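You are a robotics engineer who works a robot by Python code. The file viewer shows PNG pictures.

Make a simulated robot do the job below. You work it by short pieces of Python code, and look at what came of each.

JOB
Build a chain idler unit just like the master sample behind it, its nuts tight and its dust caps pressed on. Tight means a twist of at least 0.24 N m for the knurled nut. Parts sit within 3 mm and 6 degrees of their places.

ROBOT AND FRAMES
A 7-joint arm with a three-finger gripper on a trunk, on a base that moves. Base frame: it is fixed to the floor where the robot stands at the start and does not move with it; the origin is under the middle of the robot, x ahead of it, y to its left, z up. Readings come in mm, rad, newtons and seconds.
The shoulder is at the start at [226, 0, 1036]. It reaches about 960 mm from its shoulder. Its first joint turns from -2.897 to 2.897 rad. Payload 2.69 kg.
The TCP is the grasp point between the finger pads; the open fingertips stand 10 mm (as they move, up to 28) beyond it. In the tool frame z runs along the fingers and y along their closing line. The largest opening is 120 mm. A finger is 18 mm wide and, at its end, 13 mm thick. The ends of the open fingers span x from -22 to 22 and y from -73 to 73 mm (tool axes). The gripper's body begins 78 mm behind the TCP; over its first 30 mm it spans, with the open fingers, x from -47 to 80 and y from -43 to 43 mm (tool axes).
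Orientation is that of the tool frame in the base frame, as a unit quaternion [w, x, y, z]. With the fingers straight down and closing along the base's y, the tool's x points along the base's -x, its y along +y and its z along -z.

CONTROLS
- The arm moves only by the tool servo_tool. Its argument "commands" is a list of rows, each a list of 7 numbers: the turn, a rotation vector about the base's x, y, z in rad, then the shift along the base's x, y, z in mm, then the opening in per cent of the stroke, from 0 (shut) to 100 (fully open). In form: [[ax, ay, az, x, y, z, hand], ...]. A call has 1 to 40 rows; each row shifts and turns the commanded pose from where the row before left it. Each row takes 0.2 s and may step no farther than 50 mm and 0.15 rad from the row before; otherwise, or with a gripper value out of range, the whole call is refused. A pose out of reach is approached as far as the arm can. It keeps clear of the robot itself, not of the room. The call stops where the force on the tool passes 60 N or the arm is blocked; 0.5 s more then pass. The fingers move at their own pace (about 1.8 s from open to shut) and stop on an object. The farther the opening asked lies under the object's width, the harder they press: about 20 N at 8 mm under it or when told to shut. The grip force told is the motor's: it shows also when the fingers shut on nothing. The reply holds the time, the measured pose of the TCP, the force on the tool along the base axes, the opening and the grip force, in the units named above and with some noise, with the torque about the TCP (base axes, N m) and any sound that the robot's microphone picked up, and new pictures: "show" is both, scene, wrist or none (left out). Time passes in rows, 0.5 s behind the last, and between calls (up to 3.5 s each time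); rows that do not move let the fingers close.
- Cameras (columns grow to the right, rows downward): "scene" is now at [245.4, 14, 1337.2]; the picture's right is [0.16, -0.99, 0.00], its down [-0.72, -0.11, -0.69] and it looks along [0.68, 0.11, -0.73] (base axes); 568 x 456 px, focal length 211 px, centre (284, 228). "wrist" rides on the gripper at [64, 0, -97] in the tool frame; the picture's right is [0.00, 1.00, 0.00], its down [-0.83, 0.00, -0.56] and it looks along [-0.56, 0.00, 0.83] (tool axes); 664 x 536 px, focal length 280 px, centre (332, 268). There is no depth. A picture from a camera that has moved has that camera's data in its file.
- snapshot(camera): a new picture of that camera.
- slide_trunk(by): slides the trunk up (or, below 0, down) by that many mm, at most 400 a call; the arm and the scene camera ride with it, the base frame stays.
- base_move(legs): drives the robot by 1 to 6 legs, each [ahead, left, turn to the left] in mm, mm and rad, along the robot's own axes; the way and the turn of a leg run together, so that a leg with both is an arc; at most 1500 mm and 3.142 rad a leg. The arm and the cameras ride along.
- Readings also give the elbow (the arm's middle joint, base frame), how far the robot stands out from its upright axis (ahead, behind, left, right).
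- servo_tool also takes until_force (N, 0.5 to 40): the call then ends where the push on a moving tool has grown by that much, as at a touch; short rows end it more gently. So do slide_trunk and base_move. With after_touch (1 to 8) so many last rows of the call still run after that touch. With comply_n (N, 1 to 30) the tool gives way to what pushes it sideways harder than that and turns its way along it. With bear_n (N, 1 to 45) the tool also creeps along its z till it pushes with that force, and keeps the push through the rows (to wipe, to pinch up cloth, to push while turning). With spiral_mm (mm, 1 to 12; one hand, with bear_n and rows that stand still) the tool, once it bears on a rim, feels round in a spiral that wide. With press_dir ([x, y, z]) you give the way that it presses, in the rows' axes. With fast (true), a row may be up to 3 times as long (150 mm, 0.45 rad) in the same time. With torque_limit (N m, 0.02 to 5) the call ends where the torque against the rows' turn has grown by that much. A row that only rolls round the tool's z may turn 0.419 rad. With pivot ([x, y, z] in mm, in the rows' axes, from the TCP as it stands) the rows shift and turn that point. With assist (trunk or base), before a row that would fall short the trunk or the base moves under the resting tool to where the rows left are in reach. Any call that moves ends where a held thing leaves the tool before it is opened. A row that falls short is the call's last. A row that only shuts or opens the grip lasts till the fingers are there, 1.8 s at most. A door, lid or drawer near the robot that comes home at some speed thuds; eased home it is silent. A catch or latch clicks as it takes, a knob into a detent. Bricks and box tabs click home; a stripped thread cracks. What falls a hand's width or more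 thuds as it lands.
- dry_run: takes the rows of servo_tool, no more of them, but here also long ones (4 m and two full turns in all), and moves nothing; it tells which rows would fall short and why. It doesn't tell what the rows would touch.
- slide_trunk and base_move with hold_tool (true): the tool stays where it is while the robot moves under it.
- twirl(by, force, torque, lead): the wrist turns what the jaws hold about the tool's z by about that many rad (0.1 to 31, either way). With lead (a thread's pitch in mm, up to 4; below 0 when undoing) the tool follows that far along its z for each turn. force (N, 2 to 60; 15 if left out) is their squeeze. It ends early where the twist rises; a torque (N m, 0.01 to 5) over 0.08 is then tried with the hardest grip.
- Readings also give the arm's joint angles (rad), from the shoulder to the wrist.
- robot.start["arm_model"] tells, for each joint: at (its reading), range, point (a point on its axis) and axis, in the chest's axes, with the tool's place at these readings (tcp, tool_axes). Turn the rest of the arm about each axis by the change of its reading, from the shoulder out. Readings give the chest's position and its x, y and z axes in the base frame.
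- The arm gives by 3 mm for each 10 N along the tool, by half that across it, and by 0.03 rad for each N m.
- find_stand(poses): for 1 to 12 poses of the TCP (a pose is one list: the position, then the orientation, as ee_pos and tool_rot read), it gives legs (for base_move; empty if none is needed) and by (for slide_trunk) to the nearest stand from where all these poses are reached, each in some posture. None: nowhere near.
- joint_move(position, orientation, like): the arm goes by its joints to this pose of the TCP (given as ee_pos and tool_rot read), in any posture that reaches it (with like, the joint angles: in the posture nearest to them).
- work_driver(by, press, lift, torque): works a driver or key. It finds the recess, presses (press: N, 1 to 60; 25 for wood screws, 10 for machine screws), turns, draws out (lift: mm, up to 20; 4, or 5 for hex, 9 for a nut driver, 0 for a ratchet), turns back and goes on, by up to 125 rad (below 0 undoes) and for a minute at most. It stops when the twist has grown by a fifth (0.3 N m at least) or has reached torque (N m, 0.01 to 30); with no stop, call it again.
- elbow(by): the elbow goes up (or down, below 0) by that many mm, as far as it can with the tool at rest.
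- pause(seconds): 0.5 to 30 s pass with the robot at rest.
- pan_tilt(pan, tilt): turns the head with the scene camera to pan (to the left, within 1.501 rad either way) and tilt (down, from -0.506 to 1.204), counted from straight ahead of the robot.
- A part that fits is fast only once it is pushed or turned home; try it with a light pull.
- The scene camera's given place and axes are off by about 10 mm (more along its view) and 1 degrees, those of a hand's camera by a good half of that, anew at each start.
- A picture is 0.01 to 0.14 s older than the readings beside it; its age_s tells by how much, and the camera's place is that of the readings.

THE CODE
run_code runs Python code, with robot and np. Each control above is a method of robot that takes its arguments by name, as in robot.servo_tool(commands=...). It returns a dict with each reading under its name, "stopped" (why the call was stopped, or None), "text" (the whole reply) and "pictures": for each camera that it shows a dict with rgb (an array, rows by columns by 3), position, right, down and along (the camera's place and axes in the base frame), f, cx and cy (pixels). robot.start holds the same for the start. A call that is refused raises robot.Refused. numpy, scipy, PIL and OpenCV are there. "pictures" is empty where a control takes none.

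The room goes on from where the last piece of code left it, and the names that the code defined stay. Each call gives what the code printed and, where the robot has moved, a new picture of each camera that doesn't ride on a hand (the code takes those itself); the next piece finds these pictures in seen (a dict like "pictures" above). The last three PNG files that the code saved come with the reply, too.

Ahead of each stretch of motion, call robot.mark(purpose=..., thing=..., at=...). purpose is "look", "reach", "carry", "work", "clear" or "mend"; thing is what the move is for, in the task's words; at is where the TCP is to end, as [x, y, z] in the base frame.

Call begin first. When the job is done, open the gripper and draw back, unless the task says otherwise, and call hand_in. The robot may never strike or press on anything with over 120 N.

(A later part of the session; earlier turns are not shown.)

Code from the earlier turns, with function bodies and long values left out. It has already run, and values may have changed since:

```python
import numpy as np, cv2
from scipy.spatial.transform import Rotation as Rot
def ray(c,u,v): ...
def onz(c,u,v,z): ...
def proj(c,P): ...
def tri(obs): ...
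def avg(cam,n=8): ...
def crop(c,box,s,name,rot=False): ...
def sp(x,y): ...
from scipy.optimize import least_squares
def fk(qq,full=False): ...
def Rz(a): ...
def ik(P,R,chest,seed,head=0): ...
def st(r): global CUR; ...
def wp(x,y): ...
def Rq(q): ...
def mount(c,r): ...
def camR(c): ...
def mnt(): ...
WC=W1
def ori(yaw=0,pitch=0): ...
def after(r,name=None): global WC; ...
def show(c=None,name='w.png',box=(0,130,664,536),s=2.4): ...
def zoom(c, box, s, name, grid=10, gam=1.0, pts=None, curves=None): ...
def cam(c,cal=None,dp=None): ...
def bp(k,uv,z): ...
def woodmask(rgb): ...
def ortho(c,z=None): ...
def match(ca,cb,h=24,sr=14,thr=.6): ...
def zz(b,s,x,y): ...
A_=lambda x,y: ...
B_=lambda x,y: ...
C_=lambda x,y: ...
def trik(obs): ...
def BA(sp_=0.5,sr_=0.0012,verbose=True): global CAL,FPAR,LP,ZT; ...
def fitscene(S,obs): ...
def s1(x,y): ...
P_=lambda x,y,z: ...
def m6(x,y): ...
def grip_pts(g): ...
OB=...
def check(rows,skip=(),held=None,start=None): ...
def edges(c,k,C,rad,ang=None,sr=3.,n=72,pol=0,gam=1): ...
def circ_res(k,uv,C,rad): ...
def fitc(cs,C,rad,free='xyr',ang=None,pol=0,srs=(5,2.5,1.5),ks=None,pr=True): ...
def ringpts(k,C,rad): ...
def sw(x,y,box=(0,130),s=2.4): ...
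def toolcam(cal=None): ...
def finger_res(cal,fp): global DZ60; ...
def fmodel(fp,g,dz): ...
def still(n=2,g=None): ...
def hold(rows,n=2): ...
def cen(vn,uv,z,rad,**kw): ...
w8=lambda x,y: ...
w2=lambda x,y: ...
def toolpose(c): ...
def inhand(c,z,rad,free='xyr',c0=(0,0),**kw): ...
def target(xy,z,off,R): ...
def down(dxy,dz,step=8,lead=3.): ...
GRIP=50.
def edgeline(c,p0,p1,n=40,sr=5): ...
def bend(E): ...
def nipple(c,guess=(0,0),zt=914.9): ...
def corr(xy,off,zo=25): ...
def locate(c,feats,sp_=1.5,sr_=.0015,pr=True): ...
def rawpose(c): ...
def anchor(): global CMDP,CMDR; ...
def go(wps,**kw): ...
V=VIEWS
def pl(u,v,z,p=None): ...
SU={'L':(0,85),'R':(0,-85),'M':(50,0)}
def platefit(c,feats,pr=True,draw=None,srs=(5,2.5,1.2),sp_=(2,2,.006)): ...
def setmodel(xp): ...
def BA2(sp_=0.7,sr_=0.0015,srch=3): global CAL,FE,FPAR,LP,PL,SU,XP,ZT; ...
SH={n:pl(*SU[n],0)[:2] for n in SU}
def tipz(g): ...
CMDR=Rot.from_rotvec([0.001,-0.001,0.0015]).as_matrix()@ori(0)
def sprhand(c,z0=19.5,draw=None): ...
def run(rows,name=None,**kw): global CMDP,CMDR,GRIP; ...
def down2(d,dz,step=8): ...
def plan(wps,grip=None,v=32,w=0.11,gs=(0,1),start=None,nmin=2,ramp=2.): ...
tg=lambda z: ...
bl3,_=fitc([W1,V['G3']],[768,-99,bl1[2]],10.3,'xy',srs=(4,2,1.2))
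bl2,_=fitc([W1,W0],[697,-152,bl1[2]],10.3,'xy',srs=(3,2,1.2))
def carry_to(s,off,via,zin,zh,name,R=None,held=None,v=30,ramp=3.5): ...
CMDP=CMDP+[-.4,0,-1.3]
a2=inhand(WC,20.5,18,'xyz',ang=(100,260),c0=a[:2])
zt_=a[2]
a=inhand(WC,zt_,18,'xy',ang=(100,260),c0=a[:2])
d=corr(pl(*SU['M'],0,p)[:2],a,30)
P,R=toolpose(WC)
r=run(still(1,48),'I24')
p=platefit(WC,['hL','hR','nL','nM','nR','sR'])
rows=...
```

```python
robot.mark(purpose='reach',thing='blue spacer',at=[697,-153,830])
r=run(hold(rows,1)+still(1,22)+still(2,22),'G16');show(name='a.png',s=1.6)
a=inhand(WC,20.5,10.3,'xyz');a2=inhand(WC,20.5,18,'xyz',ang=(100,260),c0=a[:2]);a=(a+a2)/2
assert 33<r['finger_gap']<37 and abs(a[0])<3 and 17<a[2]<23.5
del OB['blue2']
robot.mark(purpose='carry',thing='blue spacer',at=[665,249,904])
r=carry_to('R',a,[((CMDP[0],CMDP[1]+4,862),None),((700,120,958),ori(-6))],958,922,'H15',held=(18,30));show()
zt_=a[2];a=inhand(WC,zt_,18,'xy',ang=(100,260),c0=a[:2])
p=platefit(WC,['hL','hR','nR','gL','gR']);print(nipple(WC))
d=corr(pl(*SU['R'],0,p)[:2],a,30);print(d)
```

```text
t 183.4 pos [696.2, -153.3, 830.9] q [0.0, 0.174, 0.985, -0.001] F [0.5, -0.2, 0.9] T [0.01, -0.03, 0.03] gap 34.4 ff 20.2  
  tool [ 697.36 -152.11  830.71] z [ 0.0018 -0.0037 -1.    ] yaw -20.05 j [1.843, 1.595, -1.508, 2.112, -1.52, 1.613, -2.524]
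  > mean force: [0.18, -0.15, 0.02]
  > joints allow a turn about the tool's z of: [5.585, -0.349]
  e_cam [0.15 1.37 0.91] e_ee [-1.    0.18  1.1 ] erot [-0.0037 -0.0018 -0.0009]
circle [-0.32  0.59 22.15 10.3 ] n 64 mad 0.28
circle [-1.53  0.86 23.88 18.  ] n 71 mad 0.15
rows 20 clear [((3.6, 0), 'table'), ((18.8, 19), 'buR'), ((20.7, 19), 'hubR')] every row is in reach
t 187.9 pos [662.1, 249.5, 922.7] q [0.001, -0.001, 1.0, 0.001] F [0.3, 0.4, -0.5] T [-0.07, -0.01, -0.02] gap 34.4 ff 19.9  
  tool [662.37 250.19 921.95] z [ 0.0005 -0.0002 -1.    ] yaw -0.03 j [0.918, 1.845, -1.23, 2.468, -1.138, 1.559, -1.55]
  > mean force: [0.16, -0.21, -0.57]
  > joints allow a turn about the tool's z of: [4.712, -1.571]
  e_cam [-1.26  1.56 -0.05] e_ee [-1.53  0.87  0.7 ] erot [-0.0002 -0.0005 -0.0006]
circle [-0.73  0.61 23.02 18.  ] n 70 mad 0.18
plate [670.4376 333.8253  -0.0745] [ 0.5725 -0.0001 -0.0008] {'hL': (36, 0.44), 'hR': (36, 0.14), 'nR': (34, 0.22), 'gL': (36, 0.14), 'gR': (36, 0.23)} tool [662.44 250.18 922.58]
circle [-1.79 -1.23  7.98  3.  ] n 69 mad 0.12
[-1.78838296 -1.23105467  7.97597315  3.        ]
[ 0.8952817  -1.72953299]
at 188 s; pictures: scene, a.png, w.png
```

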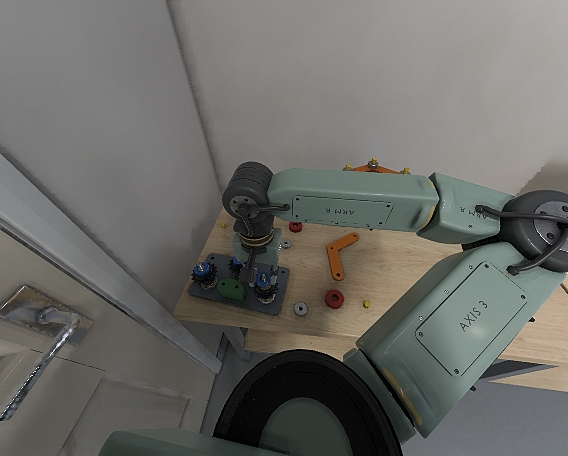

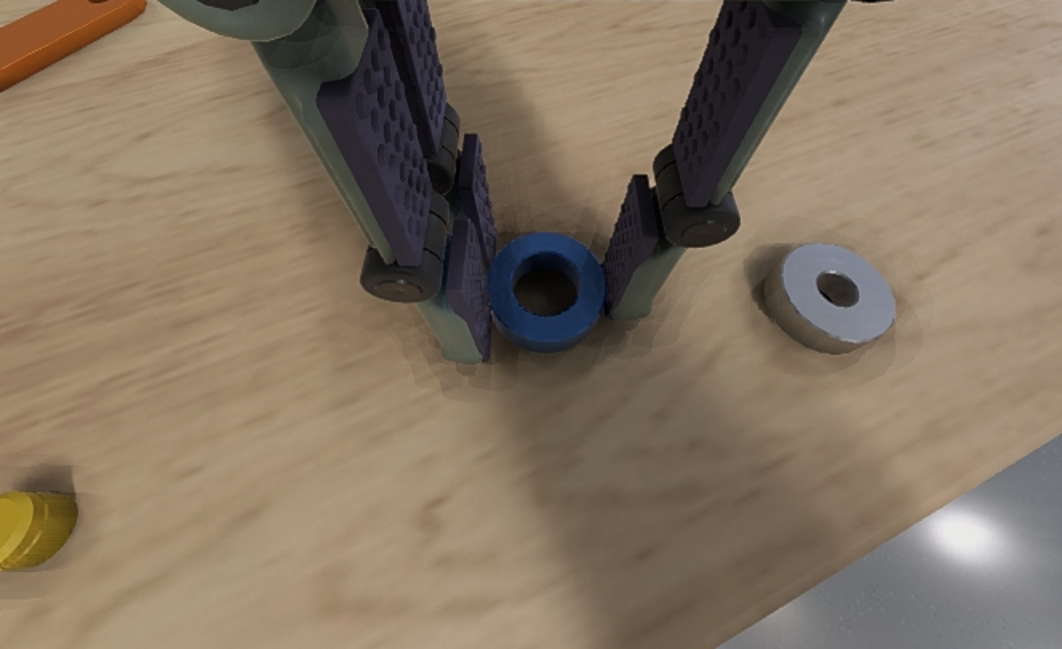

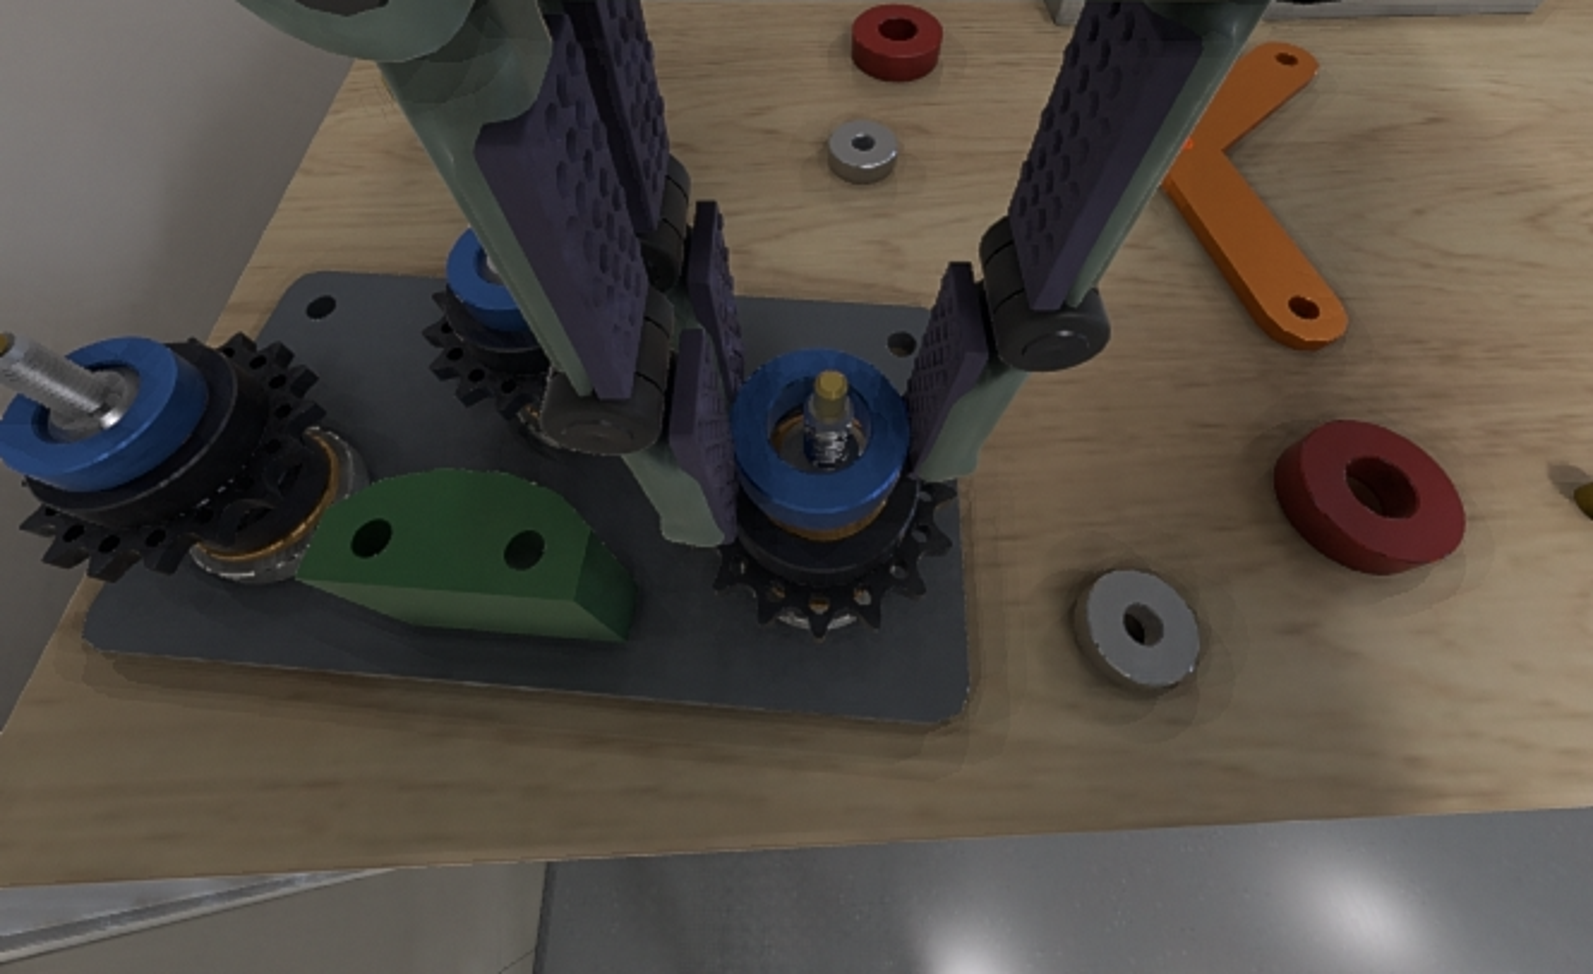

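```python
P,R=toolpose(WC)
r=run([[0,0,0,.6,-1.1,-1,GRIP]]+down((0.3,-0.6),P[2]-1-(873.8+32.5-0.8),step=4,lead=2),'I25',until_force=8,comply_n=2)
assert toolpose(WC)[0][2]<908.5
robot.mark(purpose='clear',thing='blue spacer',at=[665,249,952])
r=run(still(1,48),'I26');show(s=1.6)
p=platefit(WC,['hL','hR','nR','gL','gR']);fitc(WC,pl(*SU['R'],884,p),18,'z',ang=(-60,60),srs=(3,2,1.2))
OB['blR']=(*SH['R'],18,885)
bA,bM,bB=LP['brA'],LP['brM'],LP['brB'];bmid=(bA+bB)/2;bu=(bM-bmid)[:2];print(bA,bM,bB,np.linalg.norm(bu),np.linalg.norm(bA-bB))
bang=np.degrees(np.arctan2(*(bA-bB)[1::-1]))+90;bu=np.array([np.cos(np.radians(bang)),np.sin(np.radians(bang))]);print(bang)
k7=cam(V['G7']);hm=fitc(V['G7'],bM,5.35,'xy')[0]
for q in [(164,338),(244,409)]: print((bp(k7,sw(*q),807)[:2]-hm[:2])@np.array([bu,[-bu[1],bu[0]]]).T)
```

```text
t 189.5 pos [662.9, 247.9, 905.9] q [0.001, 0.0, 1.0, 0.0] F [-0.2, 0.0, 2.8] T [0.02, 0.02, 0.0] gap 34.4 ff 20.2  
  tool [663.33 248.21 907.18] z [ 0.0012  0.0012 -1.    ] yaw 0.05 j [0.922, 1.827, -1.279, 2.485, -1.187, 1.538, -1.548]
  > joints allow a turn about the tool's z of: [4.712, -1.571]
  e_cam [-0.92  1.03  2.19] e_ee [-1.35  0.72  0.91] erot [ 0.0012 -0.0011  0.001 ]
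t 190.3 pos [665.1, 247.4, 905.6] q [0.001, 0.0, 1.0, 0.0] F [-0.1, -0.4, -1.0] T [0.01, 0.0, 0.01] gap 47.6 ff 0.1  
  tool [664.17 249.08 903.76] z [ 0.0005 -0.0003 -1.    ] yaw -0.0 j [0.922, 1.827, -1.283, 2.487, -1.189, 1.538, -1.546]
  > mean force: [-0.64, -0.2, 1.05]
  > joints allow a turn about the tool's z of: [4.712, -1.571]
  e_cam [ 0.49  1.47 -1.54] e_ee [ 1.42 -0.22  0.3 ] erot [-0.0006 -0.0001 -0.0002]
plate [670.7016 334.8036  -0.0734] [ 1.3255 -0.0004 -0.001 ] {'hL': (36, 0.47), 'hR': (36, 0.07), 'nR': (36, 0.19), 'gL': (36, 0.14), 'gR': (36, 0.23)} tool [664.27 249.04 905.15]
circle [664.46 250.02 884.54  18.  ] n 63 mad 0.23
[919.77839383   0.09188025 806.99273198] [856.02313101  75.51822038 806.99733966] [759.63323624  56.60359338 806.93810667] 49.913017545242525 169.8235796525801
70.56318077422141
circle [856.79  75.82 807.     5.35] n 67 mad 0.27
[18.09060947 -0.41128338]
[-18.46912525  -0.69742814]
at 190 s; pictures: scene, w.png
```

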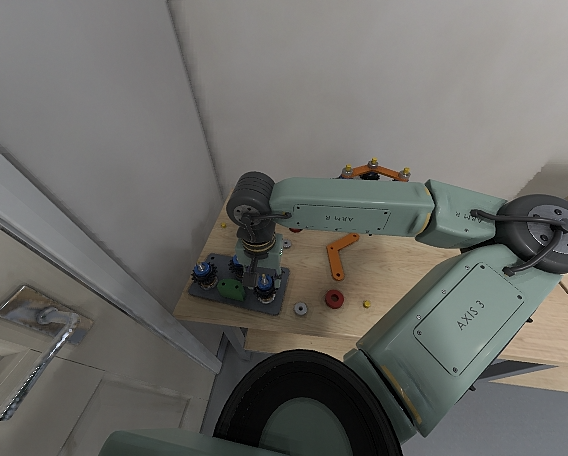

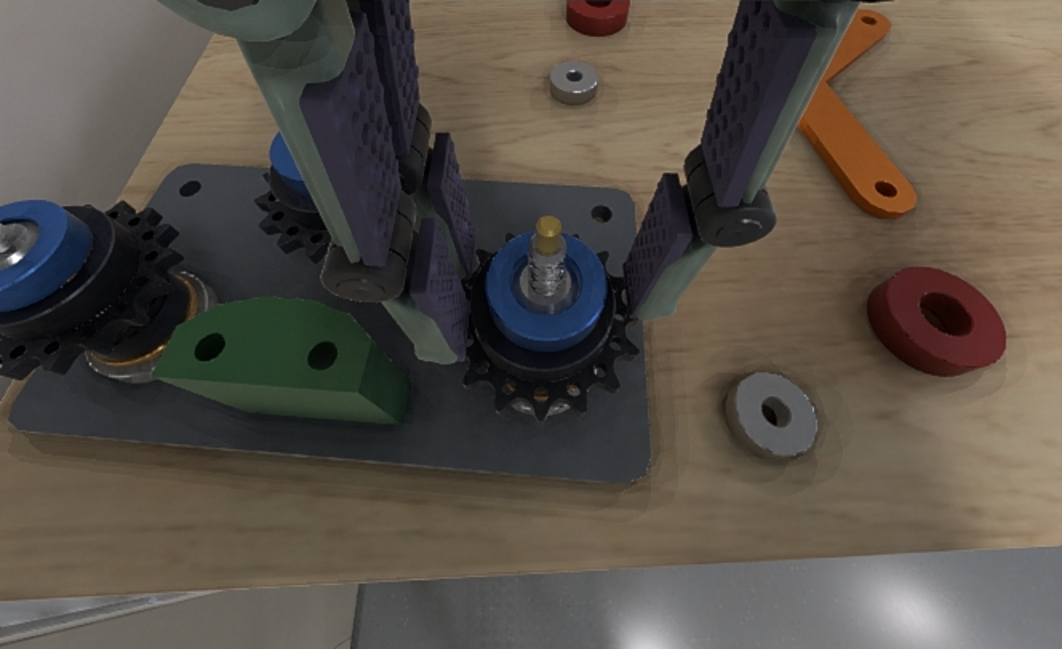

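```python
bt=bM[:2]-3.9*bu;Rb=ori(bang-90)
rows=go([((CMDP[0],CMDP[1],952),None),((760,170,945),ori(-9)),((bt[0]-1,bt[1]+1,875),Rb),((bt[0],bt[1],841),None)],grip=54)
check(rows)
robot.mark(purpose='reach',thing='bridge',at=[855,72,829])
r=run(hold(rows),'P2');show()
kt=toolcam();P,R=toolpose(WC)
HB={}
for n,b in (('A',bA),('M',bM),('B',bB)):
    q=R.T@(b-P);HB[n]=inhand(WC,q[2],5.35,'xy',c0=q[:2],srs=(5,2.5,1.2))
print(np.linalg.norm(HB['A'][:2]-HB['B'][:2]),np.linalg.norm(HB['A'][:2]-HB['M'][:2]),np.linalg.norm(HB['M'][:2]-HB['B'][:2]))
```

```text
rows 14 clear [((5.7, 0), 'blR'), ((7.4, 3), 'shR'), ((9.4, 0), 'hubR'), ((10.7, 0), 'buR'), ((14.1, 13), 'table'), ((21.4, 0), 'spR'), ((22.6, 0), 'guide-18')] every row is in reach
t 193.7 pos [855.4, 72.5, 841.3] q [-0.001, 0.17, 0.985, -0.001] F [0.2, 0.2, -0.4] T [0.0, 0.05, -0.03] gap 53.9 ff 0.2  
  tool [853.42  72.85 841.12] z [-0.0027 -0.0025 -1.    ] yaw -19.57 j [1.14, 1.653, -1.517, 1.969, -1.475, 1.592, -1.97]
  > mean force: [-0.38, -0.47, -0.29]
  > joints allow a turn about the tool's z of: [5.061, -1.047]
  e_cam [-1.31  1.01  0.12] e_ee [0.67 0.66 0.3 ] erot [-0.0025  0.0027 -0.0023]
circle [-84.07 -45.79  34.13   5.35] n 72 mad 0.33
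circle [-0.07  3.74 34.11  5.35] n 62 mad 0.21
circle [ 83.37 -46.11  34.48   5.35] n 41 mad 0.28
167.4448321923367 97.51034628606276 97.20304940588416
at 194 s; pictures: scene, w.png
```

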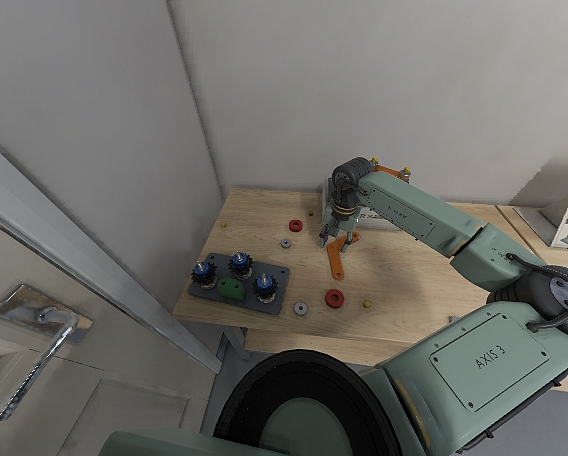

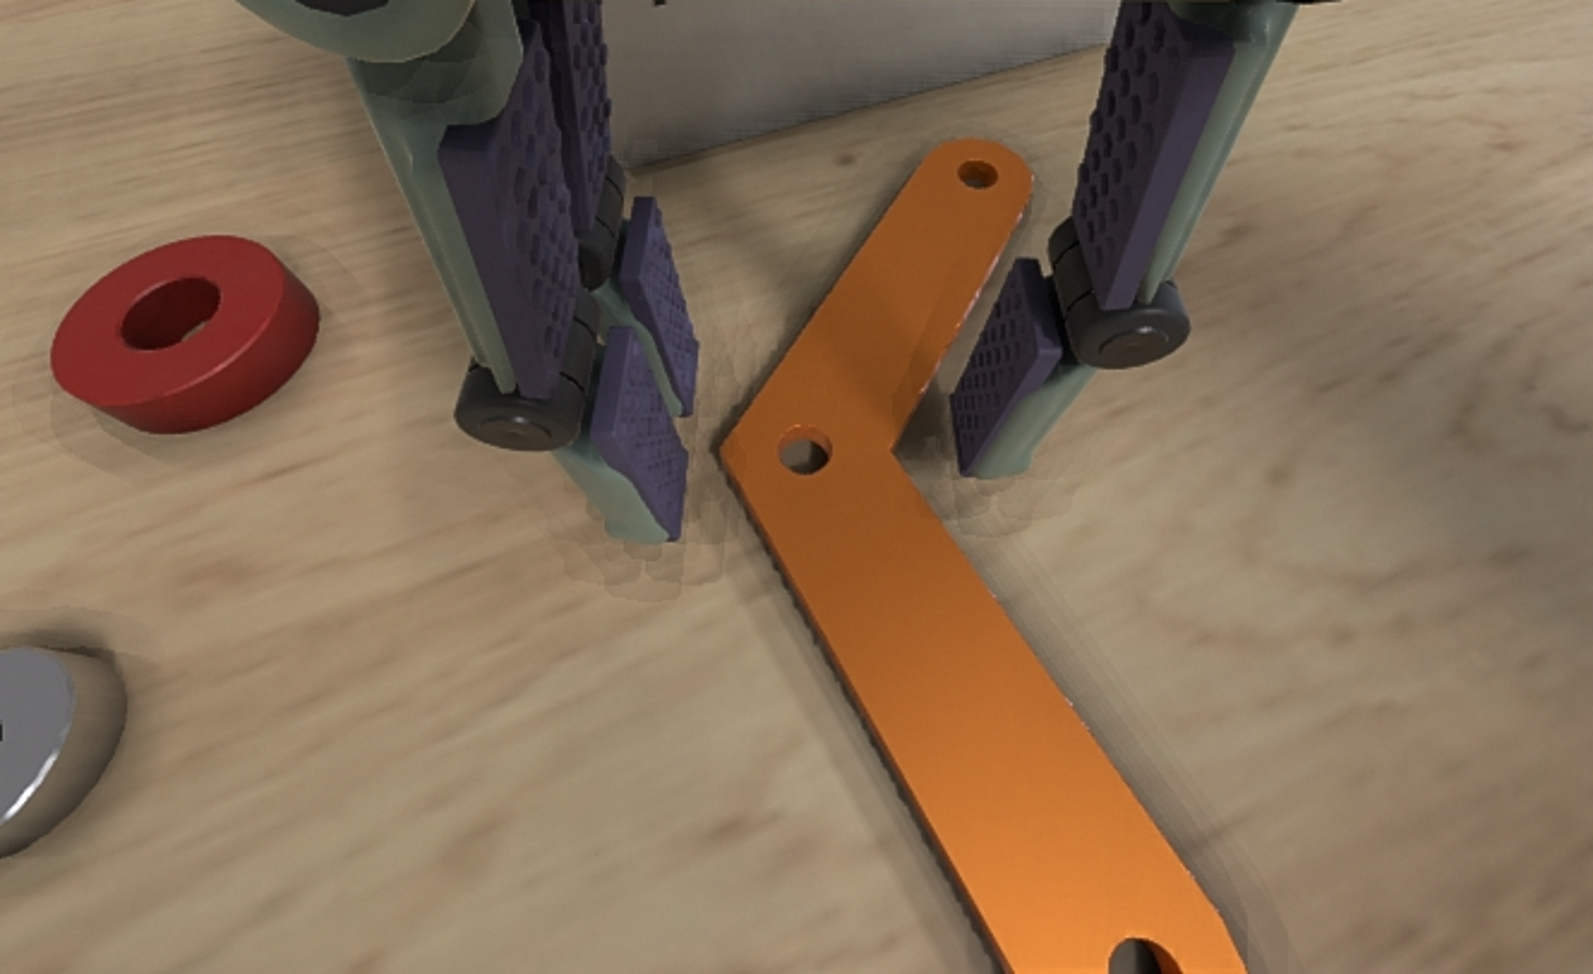

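```python
rows=[[0,0,0,0.2,0,float(z),GRIP] for z in (-4,-4.5,-3,-1.2)]
r=run(hold(rows,1)+still(1,26)+still(2,26),'G17');show()
def bridgehand(c,x0=(0,3.9,0,22.3,0,0),draw=None):
    # pose of the bridge's top face in the tool: x,y,yaw,z,tilt about x,tilt about y
    kt=toolcam();x=np.array(x0,float);rob=lambda r:np.sign(r)*np.sqrt(np.log1p(r*r))
    def K(x):
        Rm=Rot.from_rotvec([x[4],x[5],x[2]]).as_matrix();t=np.array([x[0],x[1],x[3]])
        return {**kt,'position':Rm.T@(kt['position']-t),'right':Rm.T@kt['right'],'down':Rm.T@kt['down'],'along':Rm.T@kt['along']},Rm,t
    H={'far':(-85,-50,0),'M':(0,0,0),'near':(85,-50,0)}
    for sr in (5,2.5,1.2):
        k,_,_=K(x);E={n:edges(c,k,h,5.4,(130,230) if n=='near' else None,sr,n=48) for n,h in H.items()}
        E['near']=E['near'][E['near'][:,1]>1.5]
        def f(x,det=False):
            k,_,_=K(x);o={n:circ_res(k,E[n],H[n],5.4) for n in H if len(E[n])}
            return o if det else np.concatenate([rob(v/(.3*sr))*.4 for v in o.values()]+[[(x[3]-x0[3])/1.5,x[4]/.02,x[5]/.01]])
        x=least_squares(f,x,x_scale=[1,1,.01,1,.01,.01]).x
    k,Rm,t=K(x);out={n:Rm@np.array(h)+t for n,h in H.items()}
    print(x.round(4),{n:(len(v),float(np.median(abs(v)).round(2))) for n,v in f(x,True).items()},{n:v.round(2) for n,v in out.items()})
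    if draw: zoom(c,(120,0,480,400),3,draw,grid=50,curves=[ringpts(k,h,5.4) for h in H.values()])
    return x,out
xb_,HB=bridgehand(WC,draw='a.png')
```

```text
t 195.9 pos [856.3, 72.2, 829.0] q [-0.001, 0.169, 0.986, -0.001] F [-0.3, -0.3, -0.3] T [0.04, -0.02, -0.01] gap 40.0 ff 20.4  
  tool [856.1   72.41 828.89] z [-0.0018 -0.0028 -1.    ] yaw -19.58 j [1.134, 1.637, -1.539, 1.962, -1.497, 1.576, -1.974]
  > mean force: [-0.02, -0.39, 0.0]
  > joints allow a turn about the tool's z of: [5.061, -0.873]
  e_cam [0.64 0.4  0.54] e_ee [0.84 0.19 0.66] erot [-0.0022  0.0012 -0.002 ]
[-0.4262  3.4928 -0.012  23.1303 -0.0057 -0.0054] {'far': (47, 0.29), 'M': (41, 0.37), 'near': (35, 0.21)} {'far': array([-86.02, -45.48,  22.95]), 'M': array([-0.43,  3.49, 23.13]), 'near': array([ 83.96, -47.52,  23.88])}
at 196 s; pictures: scene, w.png, a.png
```

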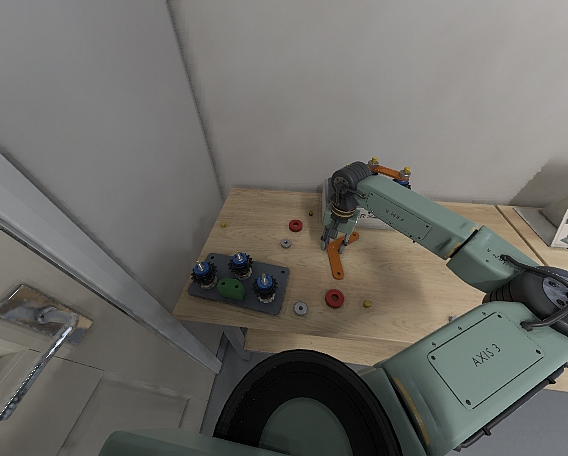

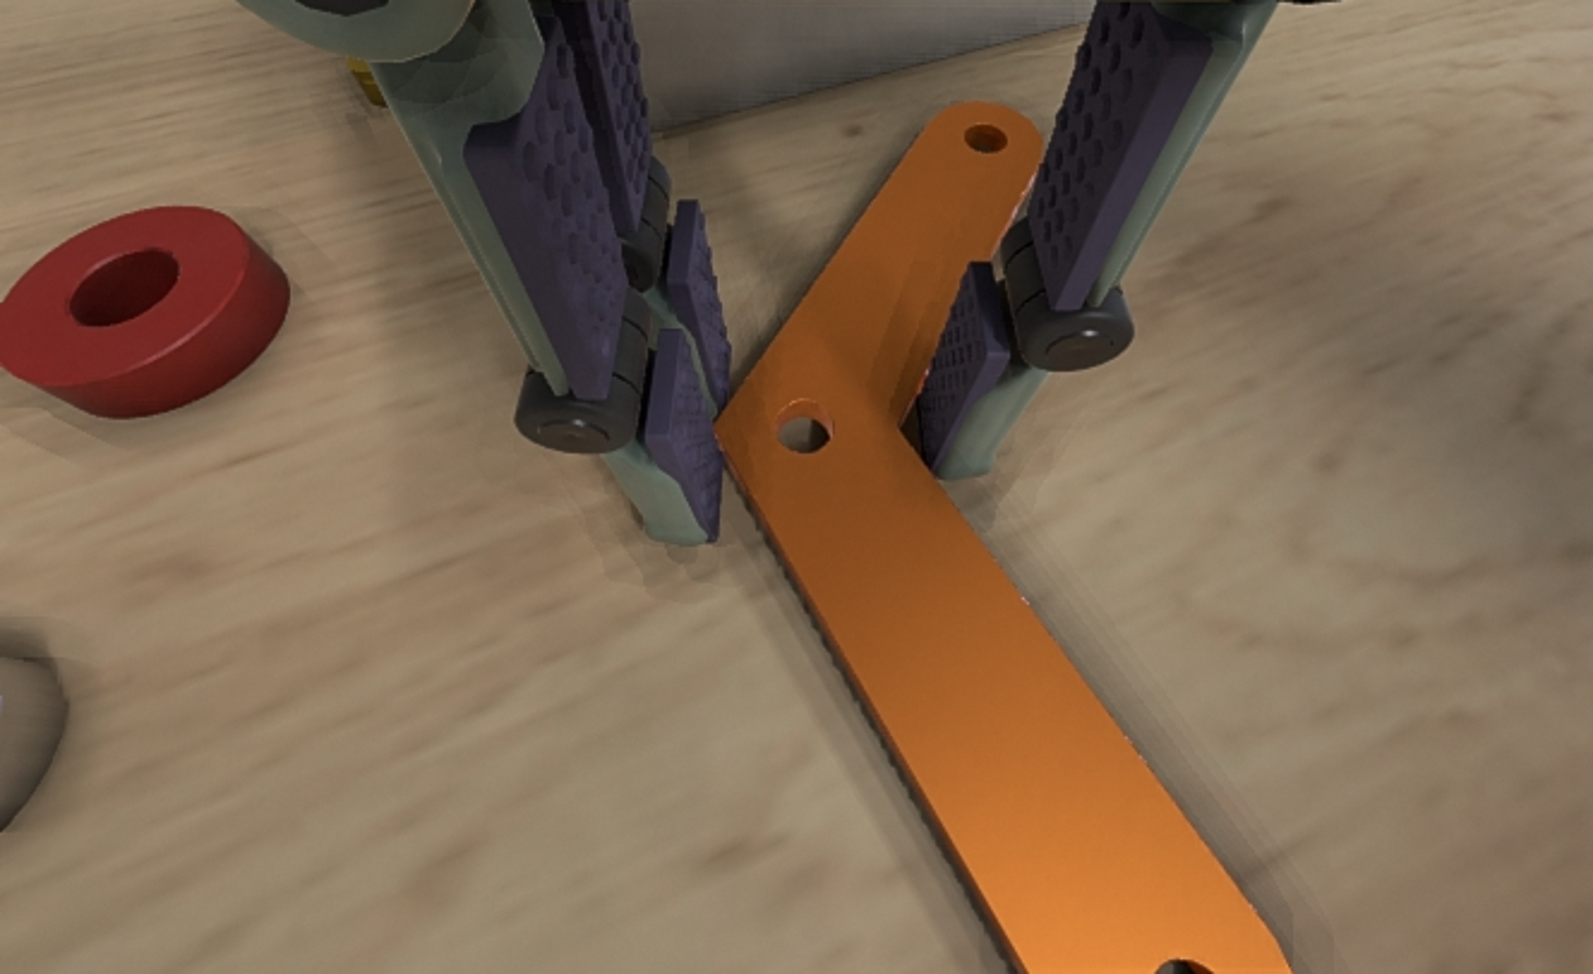

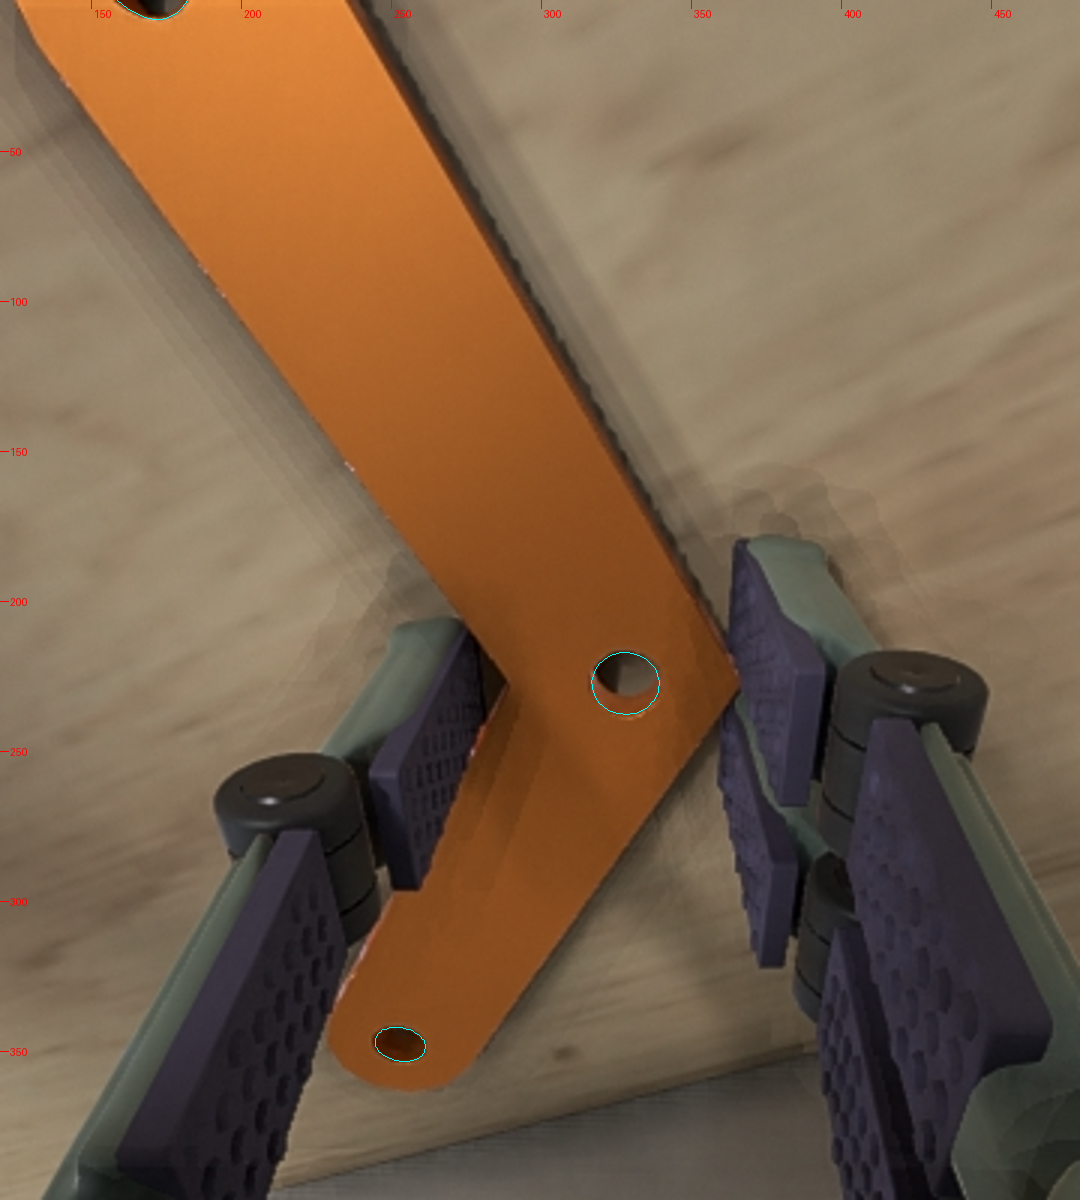

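```python
Rb2=ori(-94.7);tg=lambda z:target(SH['M'],z,HB['M'],Rb2)
rows=go([((CMDP[0],CMDP[1],855),None),((815,150,950),ori(-40)),(tg(975),Rb2),(tg(954),None)],v=26,ramp=4.5,w=.11)
check(rows)
# sweep of the bridge's ends
P,R=CMDP.copy(),CMDR.copy();m=1e9
for x in rows:
    P=P+x[3:6];R=Rot.from_rotvec(x[:3]).as_matrix()@R
    Q=P+np.array([[s*85*t,3.5-50*t,31] for s in(-1,1) for t in np.linspace(0,1,6)])@R.T
    for n in SH:
        dd=np.hypot(*(Q[:,:2]-SH[n]).T)-22;m=min(m,np.where(dd<0,Q[:,2]-915.5,np.hypot(dd,np.maximum(0,Q[:,2]-915.5))).min())
print(m);assert m>5
robot.mark(purpose='carry',thing='bridge',at=[717,331,917])
r=run(hold(rows),'H16');show()
xb_,HB=bridgehand(WC,xb_,draw='a.png')
```

```text
rows 19 clear [((2.2, 0), 'table'), ((10.5, 18), 'shM')] every row is in reach
7.5
t 200.3 pos [716.1, 331.7, 953.1] q [0.002, 0.735, 0.679, 0.0] F [-0.2, -0.5, -2.0] T [0.0, -0.03, 0.0] gap 40.0 ff 20.2  
  tool [715.72 333.09 953.4 ] z [ 0.0021 -0.0029 -1.    ] yaw -94.5 j [0.625, 1.902, -1.29, 2.182, -1.141, 1.6, 0.115]
  > mean force: [-0.04, 0.01, -1.86]
  > joints allow a turn about the tool's z of: [2.967, -3.142]
  e_cam [-1.25  1.72 -0.6 ] e_ee [-0.87  0.33 -0.9 ] erot [-0.0029 -0.0021  0.0035]
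[-0.8597  3.3891 -0.0049 22.7304 -0.005  -0.0014] {'far': (41, 0.2), 'M': (33, 0.39), 'near': (35, 0.25)} {'far': array([-86.1 , -46.19,  22.86]), 'M': array([-0.86,  3.39, 22.73]), 'near': array([ 83.89, -47.02,  23.1 ])}
at 200 s; pictures: scene, w.png, a.png
```

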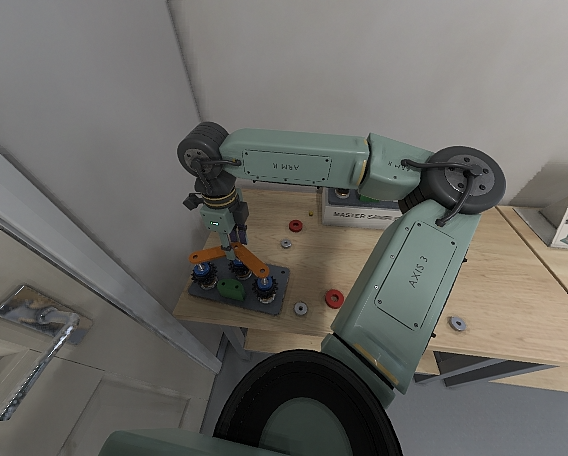

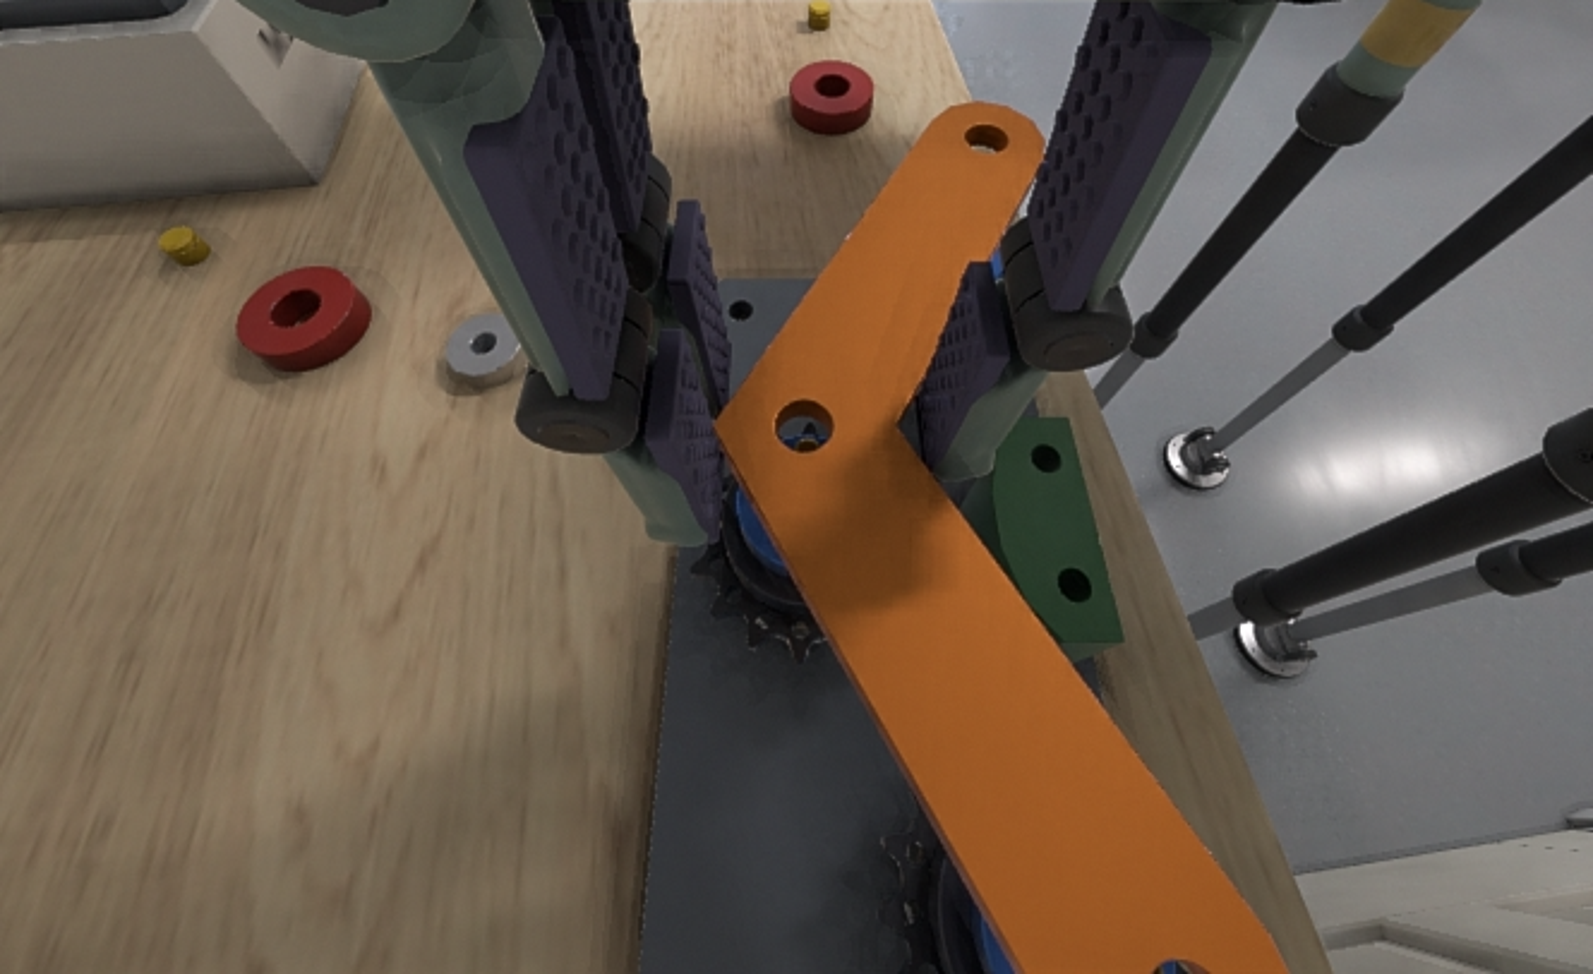

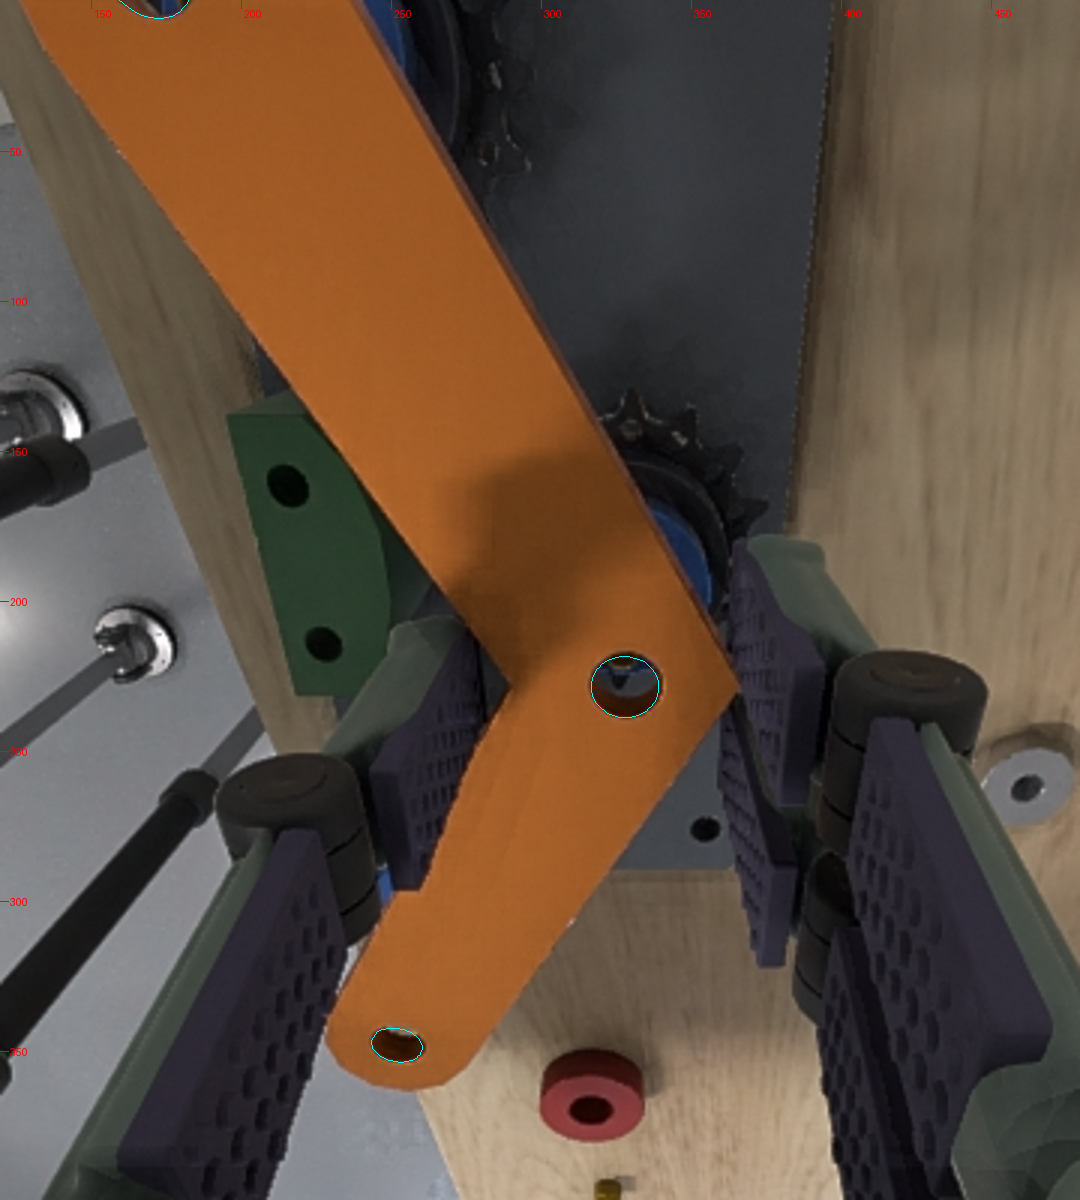

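```python
p=platefit(WC,['hR','gL','gR'],sp_=(3,3,.004),srs=(6,3,1.2))
xb_,HB=bridgehand(WC,(-0.6,3.4,-.009,23,-.005,-.003))
P,R=toolpose(WC)
for h,s in (('far','R'),('M','M'),('near','L')): print(s,(pl(*SU[s],0,p)[:2]-(P+R@(HB[h]+[0,0,8]))[:2]).round(2),(P+R@(HB[h]+[0,0,8]))[2].round(1))
kt=toolcam()
for nm_,a_,b_ in (('far outer',sw(735,400),sw(915,140)),('near inner',sw(950,490),sw(1230,880))):
    for c in (WC,V['G17']):
        E=edgeline(c,a_,b_,n=20,sr=4);Q=bp(kt,E,23)[:,:2];m=Q.mean(0);d=np.linalg.svd(Q-m)[2][0];print(nm_,np.degrees(np.arctan(d[1]/d[0])).round(2),m.round(2))
print(np.degrees(np.arctan(50/85)))
```

```text
plate [668.7291 333.8959  -0.0715] [ 0.7193 -0.0003 -0.0002] {'hR': (36, 0.14), 'gL': (36, 0.12), 'gR': (36, 0.1)} tool [715.74 333.05 954.14]
[-0.8559  3.3844 -0.0049 22.7127 -0.0054 -0.0015] {'far': (41, 0.2), 'M': (32, 0.36), 'near': (35, 0.25)} {'far': array([-86.1 , -46.2 ,  22.86]), 'M': array([-0.86,  3.38, 22.71]), 'near': array([ 83.9 , -47.03,  23.11])}
R [-0.35 -1.64] 923.4
M [-0.48 -1.52] 923.4
L [-0.71 -1.6 ] 922.7
far outer 30.2 [-42.52  -2.29]
far outer 29.92 [-42.59  -2.22]
near inner -30.6 [ 44.18 -41.48]
near inner -30.86 [ 44.12 -41.62]
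30.46554491945988
at 200 s; pictures: none, as the robot has not moved
```

```python
rows=[[0,0,0,-0.35,-1.1,-1.5,GRIP],[0,0,0,-0.15,-0.5,-2,GRIP]]+[[0,0,0,0,0,-2.7,GRIP]]*4
r=run(hold(rows),'H17',until_force=4);show()
xb_,HB=bridgehand(WC,xb_)
p=platefit(WC,['hR','gL','gR'],sp_=(3,3,.004),srs=(6,3,1.2))
P,R=toolpose(WC)
for h,s in (('far','R'),('M','M'),('near','L')): print(s,(pl(*SU[s],0,p)[:2]-(P+R@(HB[h]+[0,0,8]))[:2]).round(2),(P+R@(HB[h]+[0,0,8]))[2].round(1))
```

```text
t 202.1 pos [716.8, 331.3, 939.1] q [0.002, 0.735, 0.679, 0.0] F [-0.1, -0.1, -1.0] T [0.03, 0.0, -0.03] gap 40.0 ff 19.8  
  tool [714.35 332.89 937.98] z [ 0.001  -0.0006 -1.    ] yaw -94.59 j [0.627, 1.888, -1.321, 2.201, -1.171, 1.58, 0.122]
  > mean force: [-0.19, 0.06, -1.48]
  > joints allow a turn about the tool's z of: [2.967, -3.142]
  e_cam [-1.91  2.92 -1.57] e_ee [ 0.54  1.32 -0.45] erot [ 0.0001 -0.0005  0.001 ]
[-0.7722  3.3557 -0.0046 22.7171 -0.0093 -0.0024] {'far': (48, 0.26), 'M': (37, 0.57), 'near': (34, 0.27)} {'far': array([-86.  , -46.25,  22.98]), 'M': array([-0.77,  3.36, 22.72]), 'near': array([ 83.99, -47.03,  23.39])}
plate [667.4036 334.8985  -0.0714] [ 1.0129 -0.0007 -0.0004] {'hR': (36, 0.18), 'gL': (36, 0.14), 'gR': (36, 0.13)} tool [714.39 332.82 939.03]
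R [-0.11 -0.65] 908.1
M [-0.4  -0.41] 908.3
L [-0.81 -0.58] 907.5
at 202 s; pictures: scene, w.png
```

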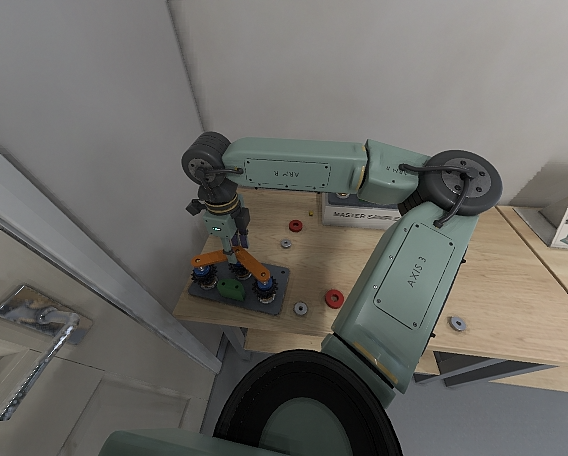

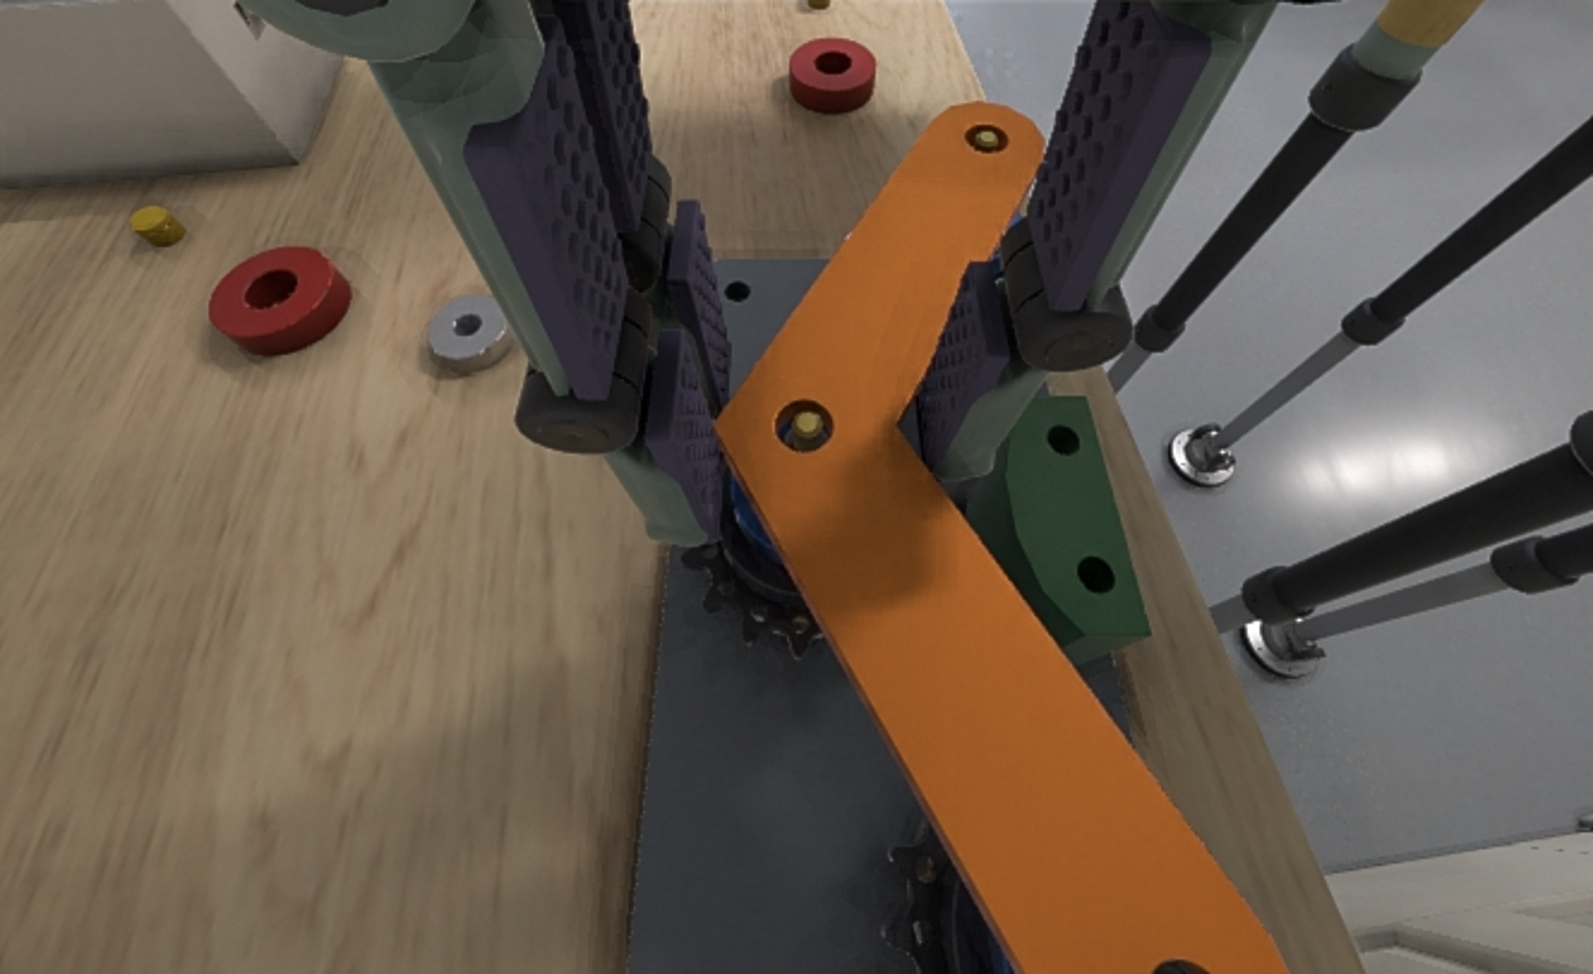

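```python
rows=[[0,0,0,-0.4,-0.45,-1.5,GRIP]]+[[0,0,0,0,0,-2,GRIP]]*2+[[0,0,0,0,0,-3.5,GRIP]]*4+[[0,0,0,0,0,-2,GRIP],[0,0,0,0,0,-1.7,GRIP]]
r=run(rows,'I27',until_force=7,comply_n=2);show()
p=platefit(WC,['hR','gL','gR','nM','nR'],sp_=(3,3,.004),srs=(6,3,1.2))
```

```text
t 204.3 pos [715.5, 330.7, 915.2] q [0.002, 0.735, 0.679, 0.0] F [-0.4, 0.8, -1.4] T [-0.05, -0.02, 0.01] gap 40.0 ff 19.7  
  tool [716.25 332.84 916.7 ] z [-0.0009 -0.0027 -1.    ] yaw -94.41 j [0.625, 1.864, -1.372, 2.227, -1.22, 1.546, 0.131]
  > joints allow a turn about the tool's z of: [2.967, -3.142]
  e_cam [0.52 2.89 0.55] e_ee [-0.22  0.75 -0.95] erot [-0.002   0.0016  0.0039]
plate [669.2445 335.5249  -0.0688] [-0.1841 -0.     -0.0006] {'hR': (36, 0.24), 'gL': (36, 0.16), 'gR': (36, 0.18), 'nM': (27, 0.09), 'nR': (30, 0.13)} tool [716.31 332.84 916.51]
at 204 s; pictures: scene, w.png
```

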